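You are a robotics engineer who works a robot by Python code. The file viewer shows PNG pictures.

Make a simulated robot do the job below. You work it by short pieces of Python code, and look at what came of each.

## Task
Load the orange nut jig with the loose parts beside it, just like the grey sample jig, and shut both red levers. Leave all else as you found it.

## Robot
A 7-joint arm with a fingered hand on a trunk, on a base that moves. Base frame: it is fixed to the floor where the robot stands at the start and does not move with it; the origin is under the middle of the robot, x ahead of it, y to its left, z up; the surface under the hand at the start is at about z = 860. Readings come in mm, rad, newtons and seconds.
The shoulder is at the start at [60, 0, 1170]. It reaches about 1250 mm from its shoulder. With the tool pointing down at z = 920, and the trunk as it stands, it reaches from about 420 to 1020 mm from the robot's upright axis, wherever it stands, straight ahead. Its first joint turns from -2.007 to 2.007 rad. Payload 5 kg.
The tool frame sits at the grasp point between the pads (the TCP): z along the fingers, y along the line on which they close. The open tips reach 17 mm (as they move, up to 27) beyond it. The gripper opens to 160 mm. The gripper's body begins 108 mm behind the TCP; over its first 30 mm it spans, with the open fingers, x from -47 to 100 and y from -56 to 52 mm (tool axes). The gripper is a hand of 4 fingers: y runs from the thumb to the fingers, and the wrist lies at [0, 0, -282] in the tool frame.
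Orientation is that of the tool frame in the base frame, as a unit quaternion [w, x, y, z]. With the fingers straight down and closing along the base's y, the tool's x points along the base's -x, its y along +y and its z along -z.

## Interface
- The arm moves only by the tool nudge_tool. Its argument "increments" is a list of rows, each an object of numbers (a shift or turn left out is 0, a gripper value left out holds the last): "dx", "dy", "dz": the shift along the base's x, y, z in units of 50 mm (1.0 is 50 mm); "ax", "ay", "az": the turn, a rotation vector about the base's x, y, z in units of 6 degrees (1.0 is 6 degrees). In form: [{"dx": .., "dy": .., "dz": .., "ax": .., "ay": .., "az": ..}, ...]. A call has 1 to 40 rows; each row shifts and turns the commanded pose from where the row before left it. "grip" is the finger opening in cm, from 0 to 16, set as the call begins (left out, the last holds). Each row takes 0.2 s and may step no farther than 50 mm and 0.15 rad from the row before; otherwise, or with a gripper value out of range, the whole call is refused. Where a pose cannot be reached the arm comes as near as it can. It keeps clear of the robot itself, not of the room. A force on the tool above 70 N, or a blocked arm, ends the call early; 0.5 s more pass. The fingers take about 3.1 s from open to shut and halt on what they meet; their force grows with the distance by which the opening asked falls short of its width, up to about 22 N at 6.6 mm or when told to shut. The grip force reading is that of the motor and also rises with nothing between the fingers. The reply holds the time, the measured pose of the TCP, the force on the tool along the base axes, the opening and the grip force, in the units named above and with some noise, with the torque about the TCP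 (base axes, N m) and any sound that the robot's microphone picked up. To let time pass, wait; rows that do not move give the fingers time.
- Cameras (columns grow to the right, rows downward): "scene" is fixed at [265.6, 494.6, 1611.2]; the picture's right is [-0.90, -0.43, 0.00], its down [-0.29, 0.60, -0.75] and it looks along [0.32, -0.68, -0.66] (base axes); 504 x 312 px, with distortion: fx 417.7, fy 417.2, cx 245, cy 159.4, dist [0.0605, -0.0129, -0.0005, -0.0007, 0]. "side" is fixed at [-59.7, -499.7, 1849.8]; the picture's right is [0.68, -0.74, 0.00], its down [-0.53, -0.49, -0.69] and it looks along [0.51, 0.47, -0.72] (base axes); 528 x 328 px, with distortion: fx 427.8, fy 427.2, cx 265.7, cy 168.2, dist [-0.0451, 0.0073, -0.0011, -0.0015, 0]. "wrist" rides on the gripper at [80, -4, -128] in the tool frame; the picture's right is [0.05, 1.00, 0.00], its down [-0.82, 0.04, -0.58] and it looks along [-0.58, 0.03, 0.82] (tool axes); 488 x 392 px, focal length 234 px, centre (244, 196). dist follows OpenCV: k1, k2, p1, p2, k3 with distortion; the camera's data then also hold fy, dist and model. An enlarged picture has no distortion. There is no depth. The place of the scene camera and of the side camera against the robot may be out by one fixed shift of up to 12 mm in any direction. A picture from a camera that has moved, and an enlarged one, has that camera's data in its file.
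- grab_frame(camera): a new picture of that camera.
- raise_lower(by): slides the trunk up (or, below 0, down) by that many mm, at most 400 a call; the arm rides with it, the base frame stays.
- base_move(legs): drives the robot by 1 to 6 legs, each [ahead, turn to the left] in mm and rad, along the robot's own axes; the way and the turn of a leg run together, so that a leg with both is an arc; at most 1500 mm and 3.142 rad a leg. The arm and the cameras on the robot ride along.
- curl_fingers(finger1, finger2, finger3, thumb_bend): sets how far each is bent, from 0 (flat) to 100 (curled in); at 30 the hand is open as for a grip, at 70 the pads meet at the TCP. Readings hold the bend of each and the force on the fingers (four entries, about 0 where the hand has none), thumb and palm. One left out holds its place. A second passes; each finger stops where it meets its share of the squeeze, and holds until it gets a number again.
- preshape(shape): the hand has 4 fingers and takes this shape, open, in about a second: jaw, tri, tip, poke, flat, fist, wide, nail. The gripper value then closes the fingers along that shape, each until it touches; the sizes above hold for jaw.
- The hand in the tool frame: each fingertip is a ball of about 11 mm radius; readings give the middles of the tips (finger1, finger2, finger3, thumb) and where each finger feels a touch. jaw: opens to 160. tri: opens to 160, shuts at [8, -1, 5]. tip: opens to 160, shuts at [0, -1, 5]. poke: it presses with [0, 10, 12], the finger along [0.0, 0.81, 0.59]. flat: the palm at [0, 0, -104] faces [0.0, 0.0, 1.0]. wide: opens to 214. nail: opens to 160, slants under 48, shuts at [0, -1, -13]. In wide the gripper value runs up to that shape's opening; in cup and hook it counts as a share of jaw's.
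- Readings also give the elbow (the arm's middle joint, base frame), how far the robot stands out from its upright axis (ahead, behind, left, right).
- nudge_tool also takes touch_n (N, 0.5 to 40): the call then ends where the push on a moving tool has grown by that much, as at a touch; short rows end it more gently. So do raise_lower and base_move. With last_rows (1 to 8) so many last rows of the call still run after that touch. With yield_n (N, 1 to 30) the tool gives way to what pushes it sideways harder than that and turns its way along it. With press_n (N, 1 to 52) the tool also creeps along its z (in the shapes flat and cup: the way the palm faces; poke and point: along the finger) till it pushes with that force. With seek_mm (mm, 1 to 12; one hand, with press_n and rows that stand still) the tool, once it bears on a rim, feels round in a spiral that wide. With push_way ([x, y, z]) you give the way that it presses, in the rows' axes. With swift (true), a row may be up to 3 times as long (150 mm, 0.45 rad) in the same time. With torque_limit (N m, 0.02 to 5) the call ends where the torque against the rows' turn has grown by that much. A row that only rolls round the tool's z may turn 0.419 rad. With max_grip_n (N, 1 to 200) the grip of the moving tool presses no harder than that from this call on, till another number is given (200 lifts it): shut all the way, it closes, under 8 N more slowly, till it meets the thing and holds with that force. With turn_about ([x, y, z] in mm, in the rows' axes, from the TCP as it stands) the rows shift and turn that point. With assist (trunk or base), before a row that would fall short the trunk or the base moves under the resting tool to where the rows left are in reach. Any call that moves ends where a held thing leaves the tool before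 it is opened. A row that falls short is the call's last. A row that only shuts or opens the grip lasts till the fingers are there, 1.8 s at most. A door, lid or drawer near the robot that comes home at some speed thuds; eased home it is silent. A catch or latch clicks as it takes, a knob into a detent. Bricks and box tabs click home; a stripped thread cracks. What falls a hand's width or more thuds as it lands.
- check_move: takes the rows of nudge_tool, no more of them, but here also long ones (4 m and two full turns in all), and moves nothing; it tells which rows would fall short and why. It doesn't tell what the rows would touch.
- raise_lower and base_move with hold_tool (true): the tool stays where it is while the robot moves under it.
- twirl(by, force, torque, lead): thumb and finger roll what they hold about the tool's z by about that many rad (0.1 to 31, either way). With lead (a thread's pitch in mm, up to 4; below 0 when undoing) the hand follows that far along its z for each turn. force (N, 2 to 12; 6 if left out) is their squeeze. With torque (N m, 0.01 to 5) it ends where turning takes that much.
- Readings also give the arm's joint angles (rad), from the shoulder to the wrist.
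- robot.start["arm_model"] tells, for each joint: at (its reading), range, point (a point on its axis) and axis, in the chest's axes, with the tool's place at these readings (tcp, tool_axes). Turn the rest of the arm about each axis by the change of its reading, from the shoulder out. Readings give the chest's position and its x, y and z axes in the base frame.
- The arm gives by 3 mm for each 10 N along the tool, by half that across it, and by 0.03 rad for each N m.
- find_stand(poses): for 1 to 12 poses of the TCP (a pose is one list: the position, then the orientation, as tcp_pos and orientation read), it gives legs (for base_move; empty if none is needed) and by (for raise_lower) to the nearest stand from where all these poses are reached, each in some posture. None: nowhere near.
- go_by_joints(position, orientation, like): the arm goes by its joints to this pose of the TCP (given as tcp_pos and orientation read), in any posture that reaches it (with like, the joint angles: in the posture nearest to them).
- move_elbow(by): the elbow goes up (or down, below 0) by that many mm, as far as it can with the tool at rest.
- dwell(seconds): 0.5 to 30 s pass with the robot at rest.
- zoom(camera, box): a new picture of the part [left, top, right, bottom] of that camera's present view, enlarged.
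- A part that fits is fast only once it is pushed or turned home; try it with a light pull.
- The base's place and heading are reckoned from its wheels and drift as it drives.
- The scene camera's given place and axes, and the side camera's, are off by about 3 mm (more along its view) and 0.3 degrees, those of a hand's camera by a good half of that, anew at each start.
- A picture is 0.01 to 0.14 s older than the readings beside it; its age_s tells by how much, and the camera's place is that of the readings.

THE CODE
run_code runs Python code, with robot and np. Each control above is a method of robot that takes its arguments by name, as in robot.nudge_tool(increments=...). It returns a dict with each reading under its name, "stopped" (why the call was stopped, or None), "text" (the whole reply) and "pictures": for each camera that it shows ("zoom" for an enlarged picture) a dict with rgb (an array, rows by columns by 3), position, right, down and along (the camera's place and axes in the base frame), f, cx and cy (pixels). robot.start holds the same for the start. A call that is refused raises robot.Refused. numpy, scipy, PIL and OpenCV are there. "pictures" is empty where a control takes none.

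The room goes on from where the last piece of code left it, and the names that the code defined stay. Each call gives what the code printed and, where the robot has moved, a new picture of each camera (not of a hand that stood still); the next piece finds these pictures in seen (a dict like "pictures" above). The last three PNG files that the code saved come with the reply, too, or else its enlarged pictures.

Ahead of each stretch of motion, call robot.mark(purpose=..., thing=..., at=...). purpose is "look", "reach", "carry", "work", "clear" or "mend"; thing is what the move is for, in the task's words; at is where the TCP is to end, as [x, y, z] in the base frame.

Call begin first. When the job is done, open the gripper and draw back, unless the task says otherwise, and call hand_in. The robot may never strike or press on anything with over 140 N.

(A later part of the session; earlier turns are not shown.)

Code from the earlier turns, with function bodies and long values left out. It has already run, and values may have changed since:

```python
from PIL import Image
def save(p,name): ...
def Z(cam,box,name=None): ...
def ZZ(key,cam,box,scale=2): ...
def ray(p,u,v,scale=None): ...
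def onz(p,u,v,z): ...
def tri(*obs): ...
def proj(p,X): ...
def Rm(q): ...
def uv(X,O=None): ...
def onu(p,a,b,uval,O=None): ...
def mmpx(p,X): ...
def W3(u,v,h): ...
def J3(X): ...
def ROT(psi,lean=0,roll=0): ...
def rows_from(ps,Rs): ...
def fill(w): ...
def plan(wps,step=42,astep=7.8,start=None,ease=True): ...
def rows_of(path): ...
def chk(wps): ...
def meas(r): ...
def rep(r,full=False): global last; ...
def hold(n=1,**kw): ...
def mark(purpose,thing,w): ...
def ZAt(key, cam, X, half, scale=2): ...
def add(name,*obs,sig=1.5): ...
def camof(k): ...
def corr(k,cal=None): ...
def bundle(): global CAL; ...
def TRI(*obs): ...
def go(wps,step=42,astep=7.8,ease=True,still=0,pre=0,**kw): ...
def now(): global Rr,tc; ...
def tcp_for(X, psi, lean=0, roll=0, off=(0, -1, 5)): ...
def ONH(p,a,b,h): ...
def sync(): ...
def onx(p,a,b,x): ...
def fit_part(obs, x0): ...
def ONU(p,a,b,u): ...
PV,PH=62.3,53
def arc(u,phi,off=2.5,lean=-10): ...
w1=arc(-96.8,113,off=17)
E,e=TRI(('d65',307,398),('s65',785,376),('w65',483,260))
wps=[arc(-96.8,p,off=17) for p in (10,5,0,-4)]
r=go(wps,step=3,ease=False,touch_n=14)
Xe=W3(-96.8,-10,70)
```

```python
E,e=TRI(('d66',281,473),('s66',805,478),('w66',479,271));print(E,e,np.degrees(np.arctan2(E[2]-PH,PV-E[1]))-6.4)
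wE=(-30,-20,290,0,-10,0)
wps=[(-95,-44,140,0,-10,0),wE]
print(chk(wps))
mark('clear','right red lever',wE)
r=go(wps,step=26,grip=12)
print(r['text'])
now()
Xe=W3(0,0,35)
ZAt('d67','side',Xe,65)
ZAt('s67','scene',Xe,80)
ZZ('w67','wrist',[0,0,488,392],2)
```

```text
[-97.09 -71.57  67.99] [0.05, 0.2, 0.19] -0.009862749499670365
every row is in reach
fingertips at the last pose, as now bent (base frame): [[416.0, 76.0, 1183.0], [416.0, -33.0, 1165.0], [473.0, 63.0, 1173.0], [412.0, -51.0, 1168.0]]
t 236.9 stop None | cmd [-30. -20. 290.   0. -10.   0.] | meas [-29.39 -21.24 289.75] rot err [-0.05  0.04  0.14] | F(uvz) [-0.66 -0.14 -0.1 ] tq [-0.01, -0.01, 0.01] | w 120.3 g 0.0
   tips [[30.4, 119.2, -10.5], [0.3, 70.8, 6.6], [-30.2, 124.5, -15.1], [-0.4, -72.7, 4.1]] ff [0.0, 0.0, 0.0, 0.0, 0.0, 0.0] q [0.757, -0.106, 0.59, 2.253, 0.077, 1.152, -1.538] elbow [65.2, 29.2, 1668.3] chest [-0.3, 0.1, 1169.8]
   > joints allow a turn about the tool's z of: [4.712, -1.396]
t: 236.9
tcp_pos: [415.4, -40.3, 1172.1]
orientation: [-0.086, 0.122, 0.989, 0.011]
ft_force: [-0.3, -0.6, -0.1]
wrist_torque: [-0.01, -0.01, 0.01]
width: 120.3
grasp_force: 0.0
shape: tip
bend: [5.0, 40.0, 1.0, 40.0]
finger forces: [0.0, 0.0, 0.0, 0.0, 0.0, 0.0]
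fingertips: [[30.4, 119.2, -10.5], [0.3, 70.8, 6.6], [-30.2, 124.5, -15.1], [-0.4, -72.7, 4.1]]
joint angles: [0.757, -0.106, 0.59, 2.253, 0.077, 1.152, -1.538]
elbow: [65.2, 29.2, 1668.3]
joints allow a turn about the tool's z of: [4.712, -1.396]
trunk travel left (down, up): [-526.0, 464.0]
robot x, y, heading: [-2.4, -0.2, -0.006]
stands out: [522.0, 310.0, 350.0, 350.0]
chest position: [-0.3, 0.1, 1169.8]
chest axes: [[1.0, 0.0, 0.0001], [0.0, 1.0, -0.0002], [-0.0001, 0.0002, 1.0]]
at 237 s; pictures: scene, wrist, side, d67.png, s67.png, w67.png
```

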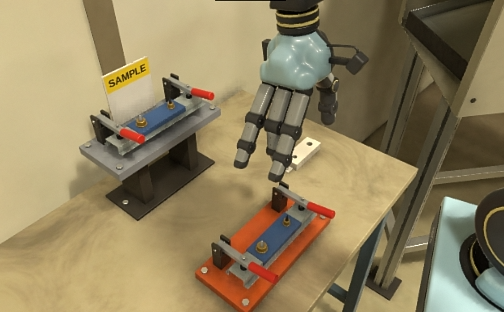

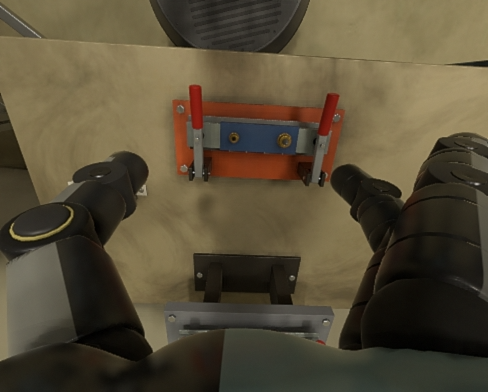

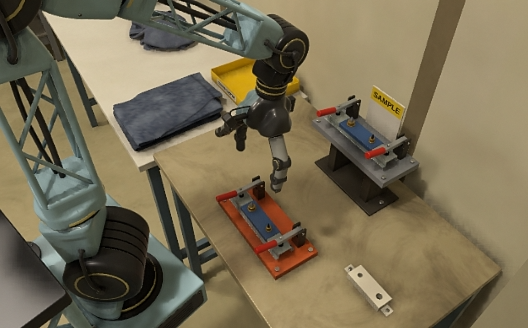

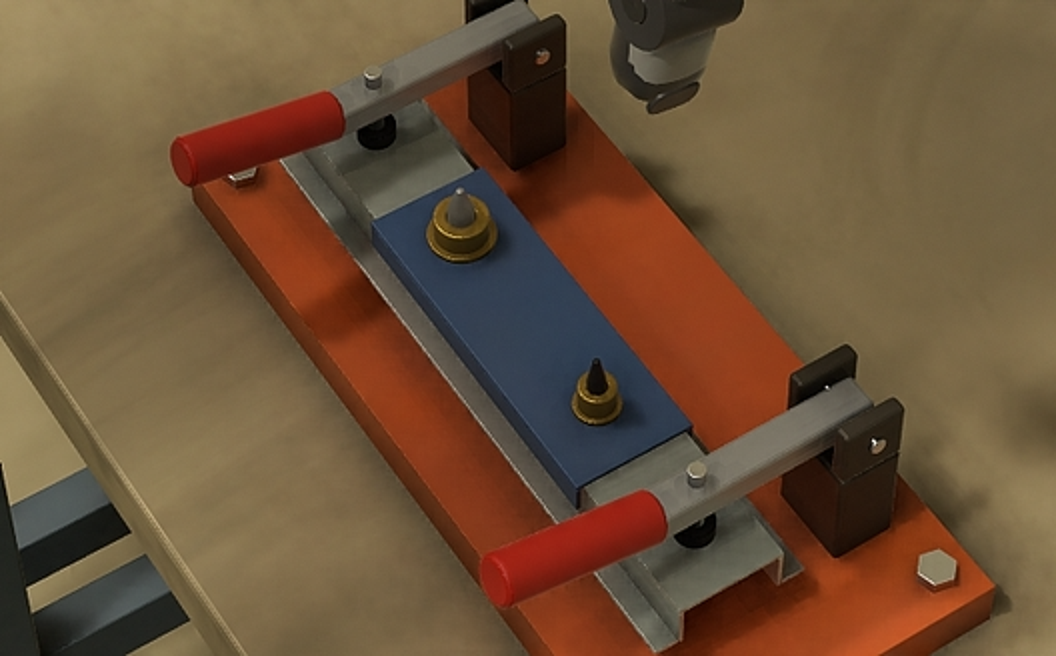

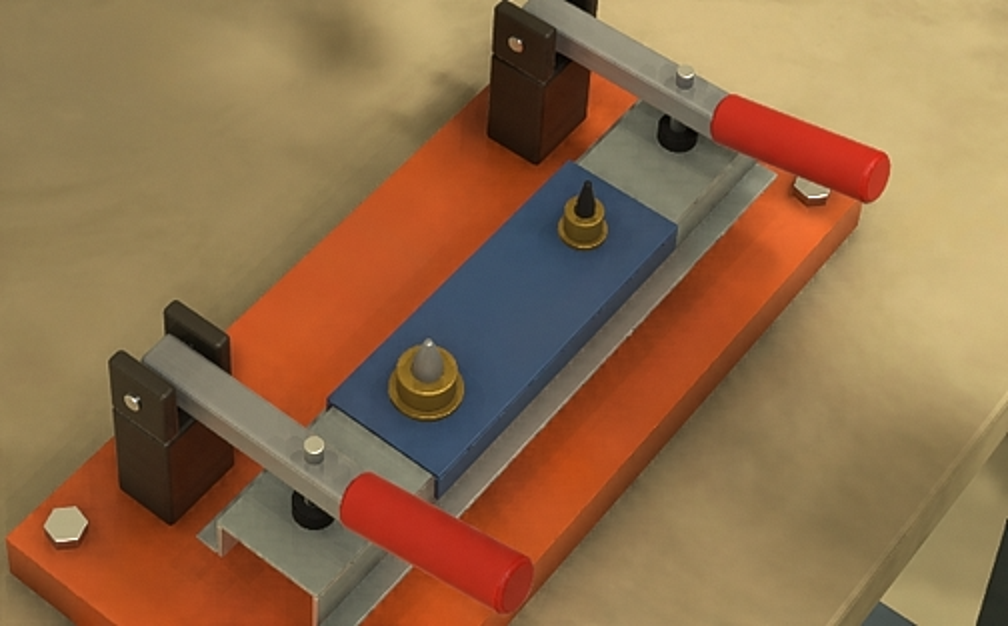

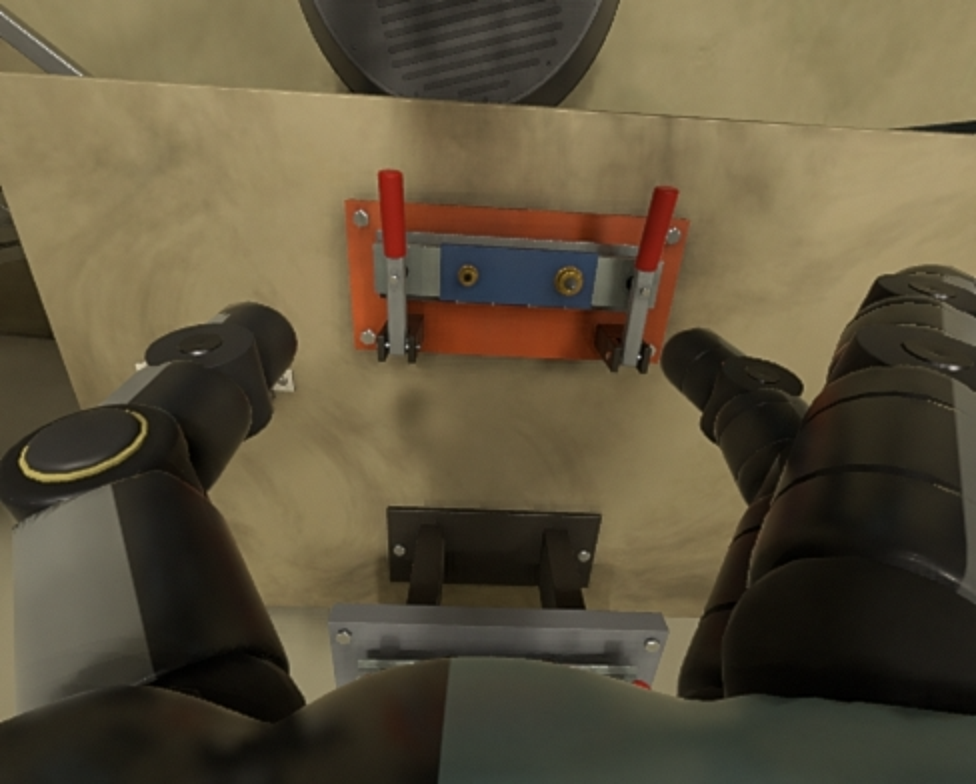

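```python
def ph(E): return round(float(np.degrees(np.arctan2(E[2]-PH,PV-E[1]))-6.4),2)
E,e=TRI(('d67',182,161),('s67',516,585));print('L end',E,e,ph(E))
E,e=TRI(('d67',496,581),('s67',877,177));print('R end',E,e,ph(E))
print('bolt L',TRI(('d67',373,74),('s67',314,445)),'bolt R',TRI(('d67',696,470),('s67',685,72)))
print('silver tip',TRI(('d67',460,190),('s67',429,341)),'black tip',TRI(('d67',597,360),('s67',588,182)))
print('blue near-left',TRI(('d67',373,222),('s67',438,477)),'blue near-right',TRI(('d67',578,488),('s67',677,225)),'far-left',TRI(('d67',481,169),('s67',329,402)),'far-right',TRI(('d67',691,427),('s67',570,160)))
print('SAMPLE (minus 330.2,150)')
o=np.array([-0.7,330.2,150.])
for nm,a,b in (('silver',(447,194),(448,260)),('black',(574,294),(603,171)),('blue nl',(372,226),(454,358)),('blue nr',(562,385),(686,216)),('blue fr',(635,348),(614,179))):
    X,e=TRI(('d62',)+a,('s62',)+b);print(nm,np.round(X-o,1),e)
for cam in ('side','scene'):
    a=robot.start['pictures'][cam]['rgb'];b=robot.grab_frame(camera=cam)['pictures'][cam]['rgb']
    im=Image.fromarray(np.vstack([a,b]));im=im.resize((im.width*2,im.height*2),Image.BICUBIC);im.save('cmp_'+cam+'.png')
```

```text
L end [ 99.47 -71.83  69.11] [0.12, 0.12] 0.45
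R end [-97.09 -71.54  68.24] [0.04, 0.04] 0.1
bolt L (array([98.96,  2.64, 67.46]), [0.31, 0.31]) bolt R (array([-96.59,   2.62,  67.46]), [0.22, 0.22])
silver tip (array([43.35,  2.94, 61.13]), [0.12, 0.12]) black tip (array([-40.66,   2.57,  61.13]), [0.07, 0.07])
blue near-left (array([ 66.06, -19.  ,  35.02]), [0.1, 0.1]) blue near-right (array([-63.65, -19.74,  35.14]), [0.14, 0.14]) far-left (array([65.88, 24.66, 34.74]), [0.09, 0.09]) far-right (array([-63.95,  24.35,  35.22]), [0.39, 0.39])
SAMPLE (minus 330.2,150)
silver [43.8  1.8 61.3] [0.02, 0.02]
black [-40.3   2.5  61. ] [0.32, 0.32]
blue nl [ 65.7 -21.4  36.7] [0.47, 0.47]
blue nr [-63.6 -20.2  35.7] [0.25, 0.25]
blue fr [-63.4  24.7  35.5] [0.11, 0.11]
at 237 s; pictures: cmp_side.png, cmp_scene.png
```

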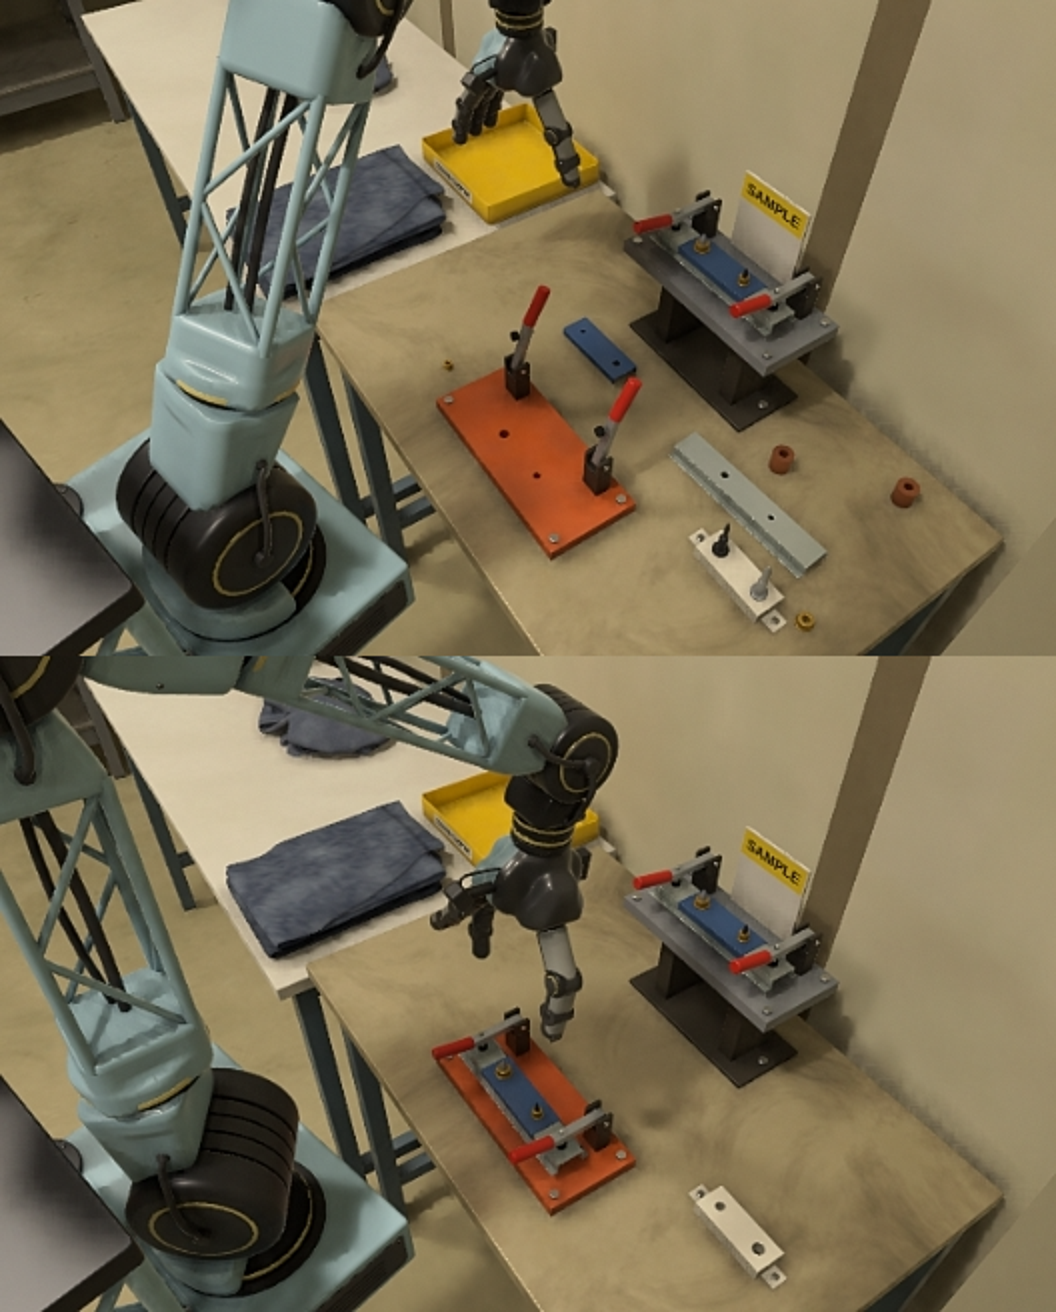

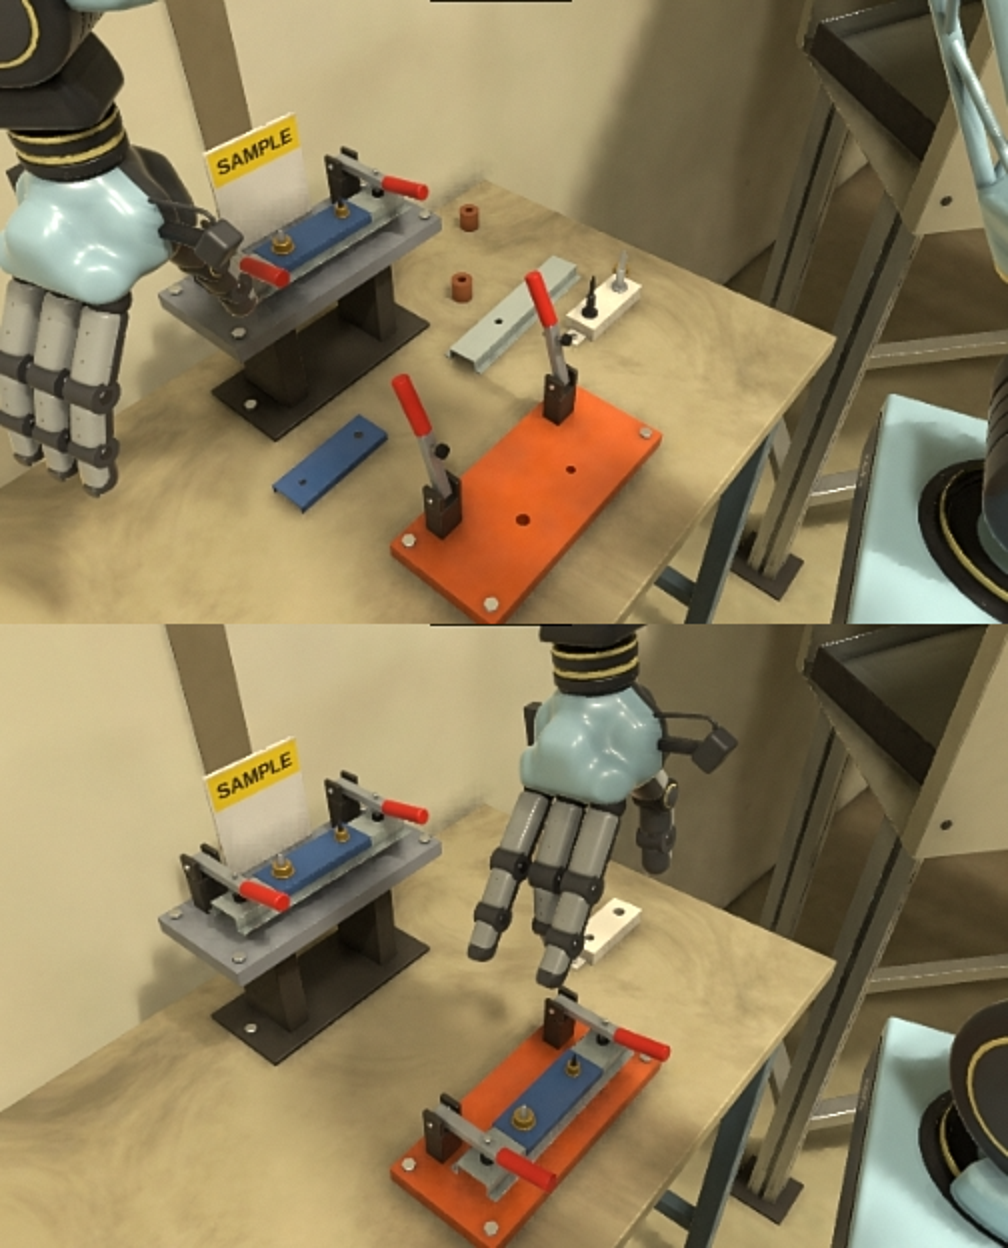

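Request:
hand_in()

```text
Handed in.
```

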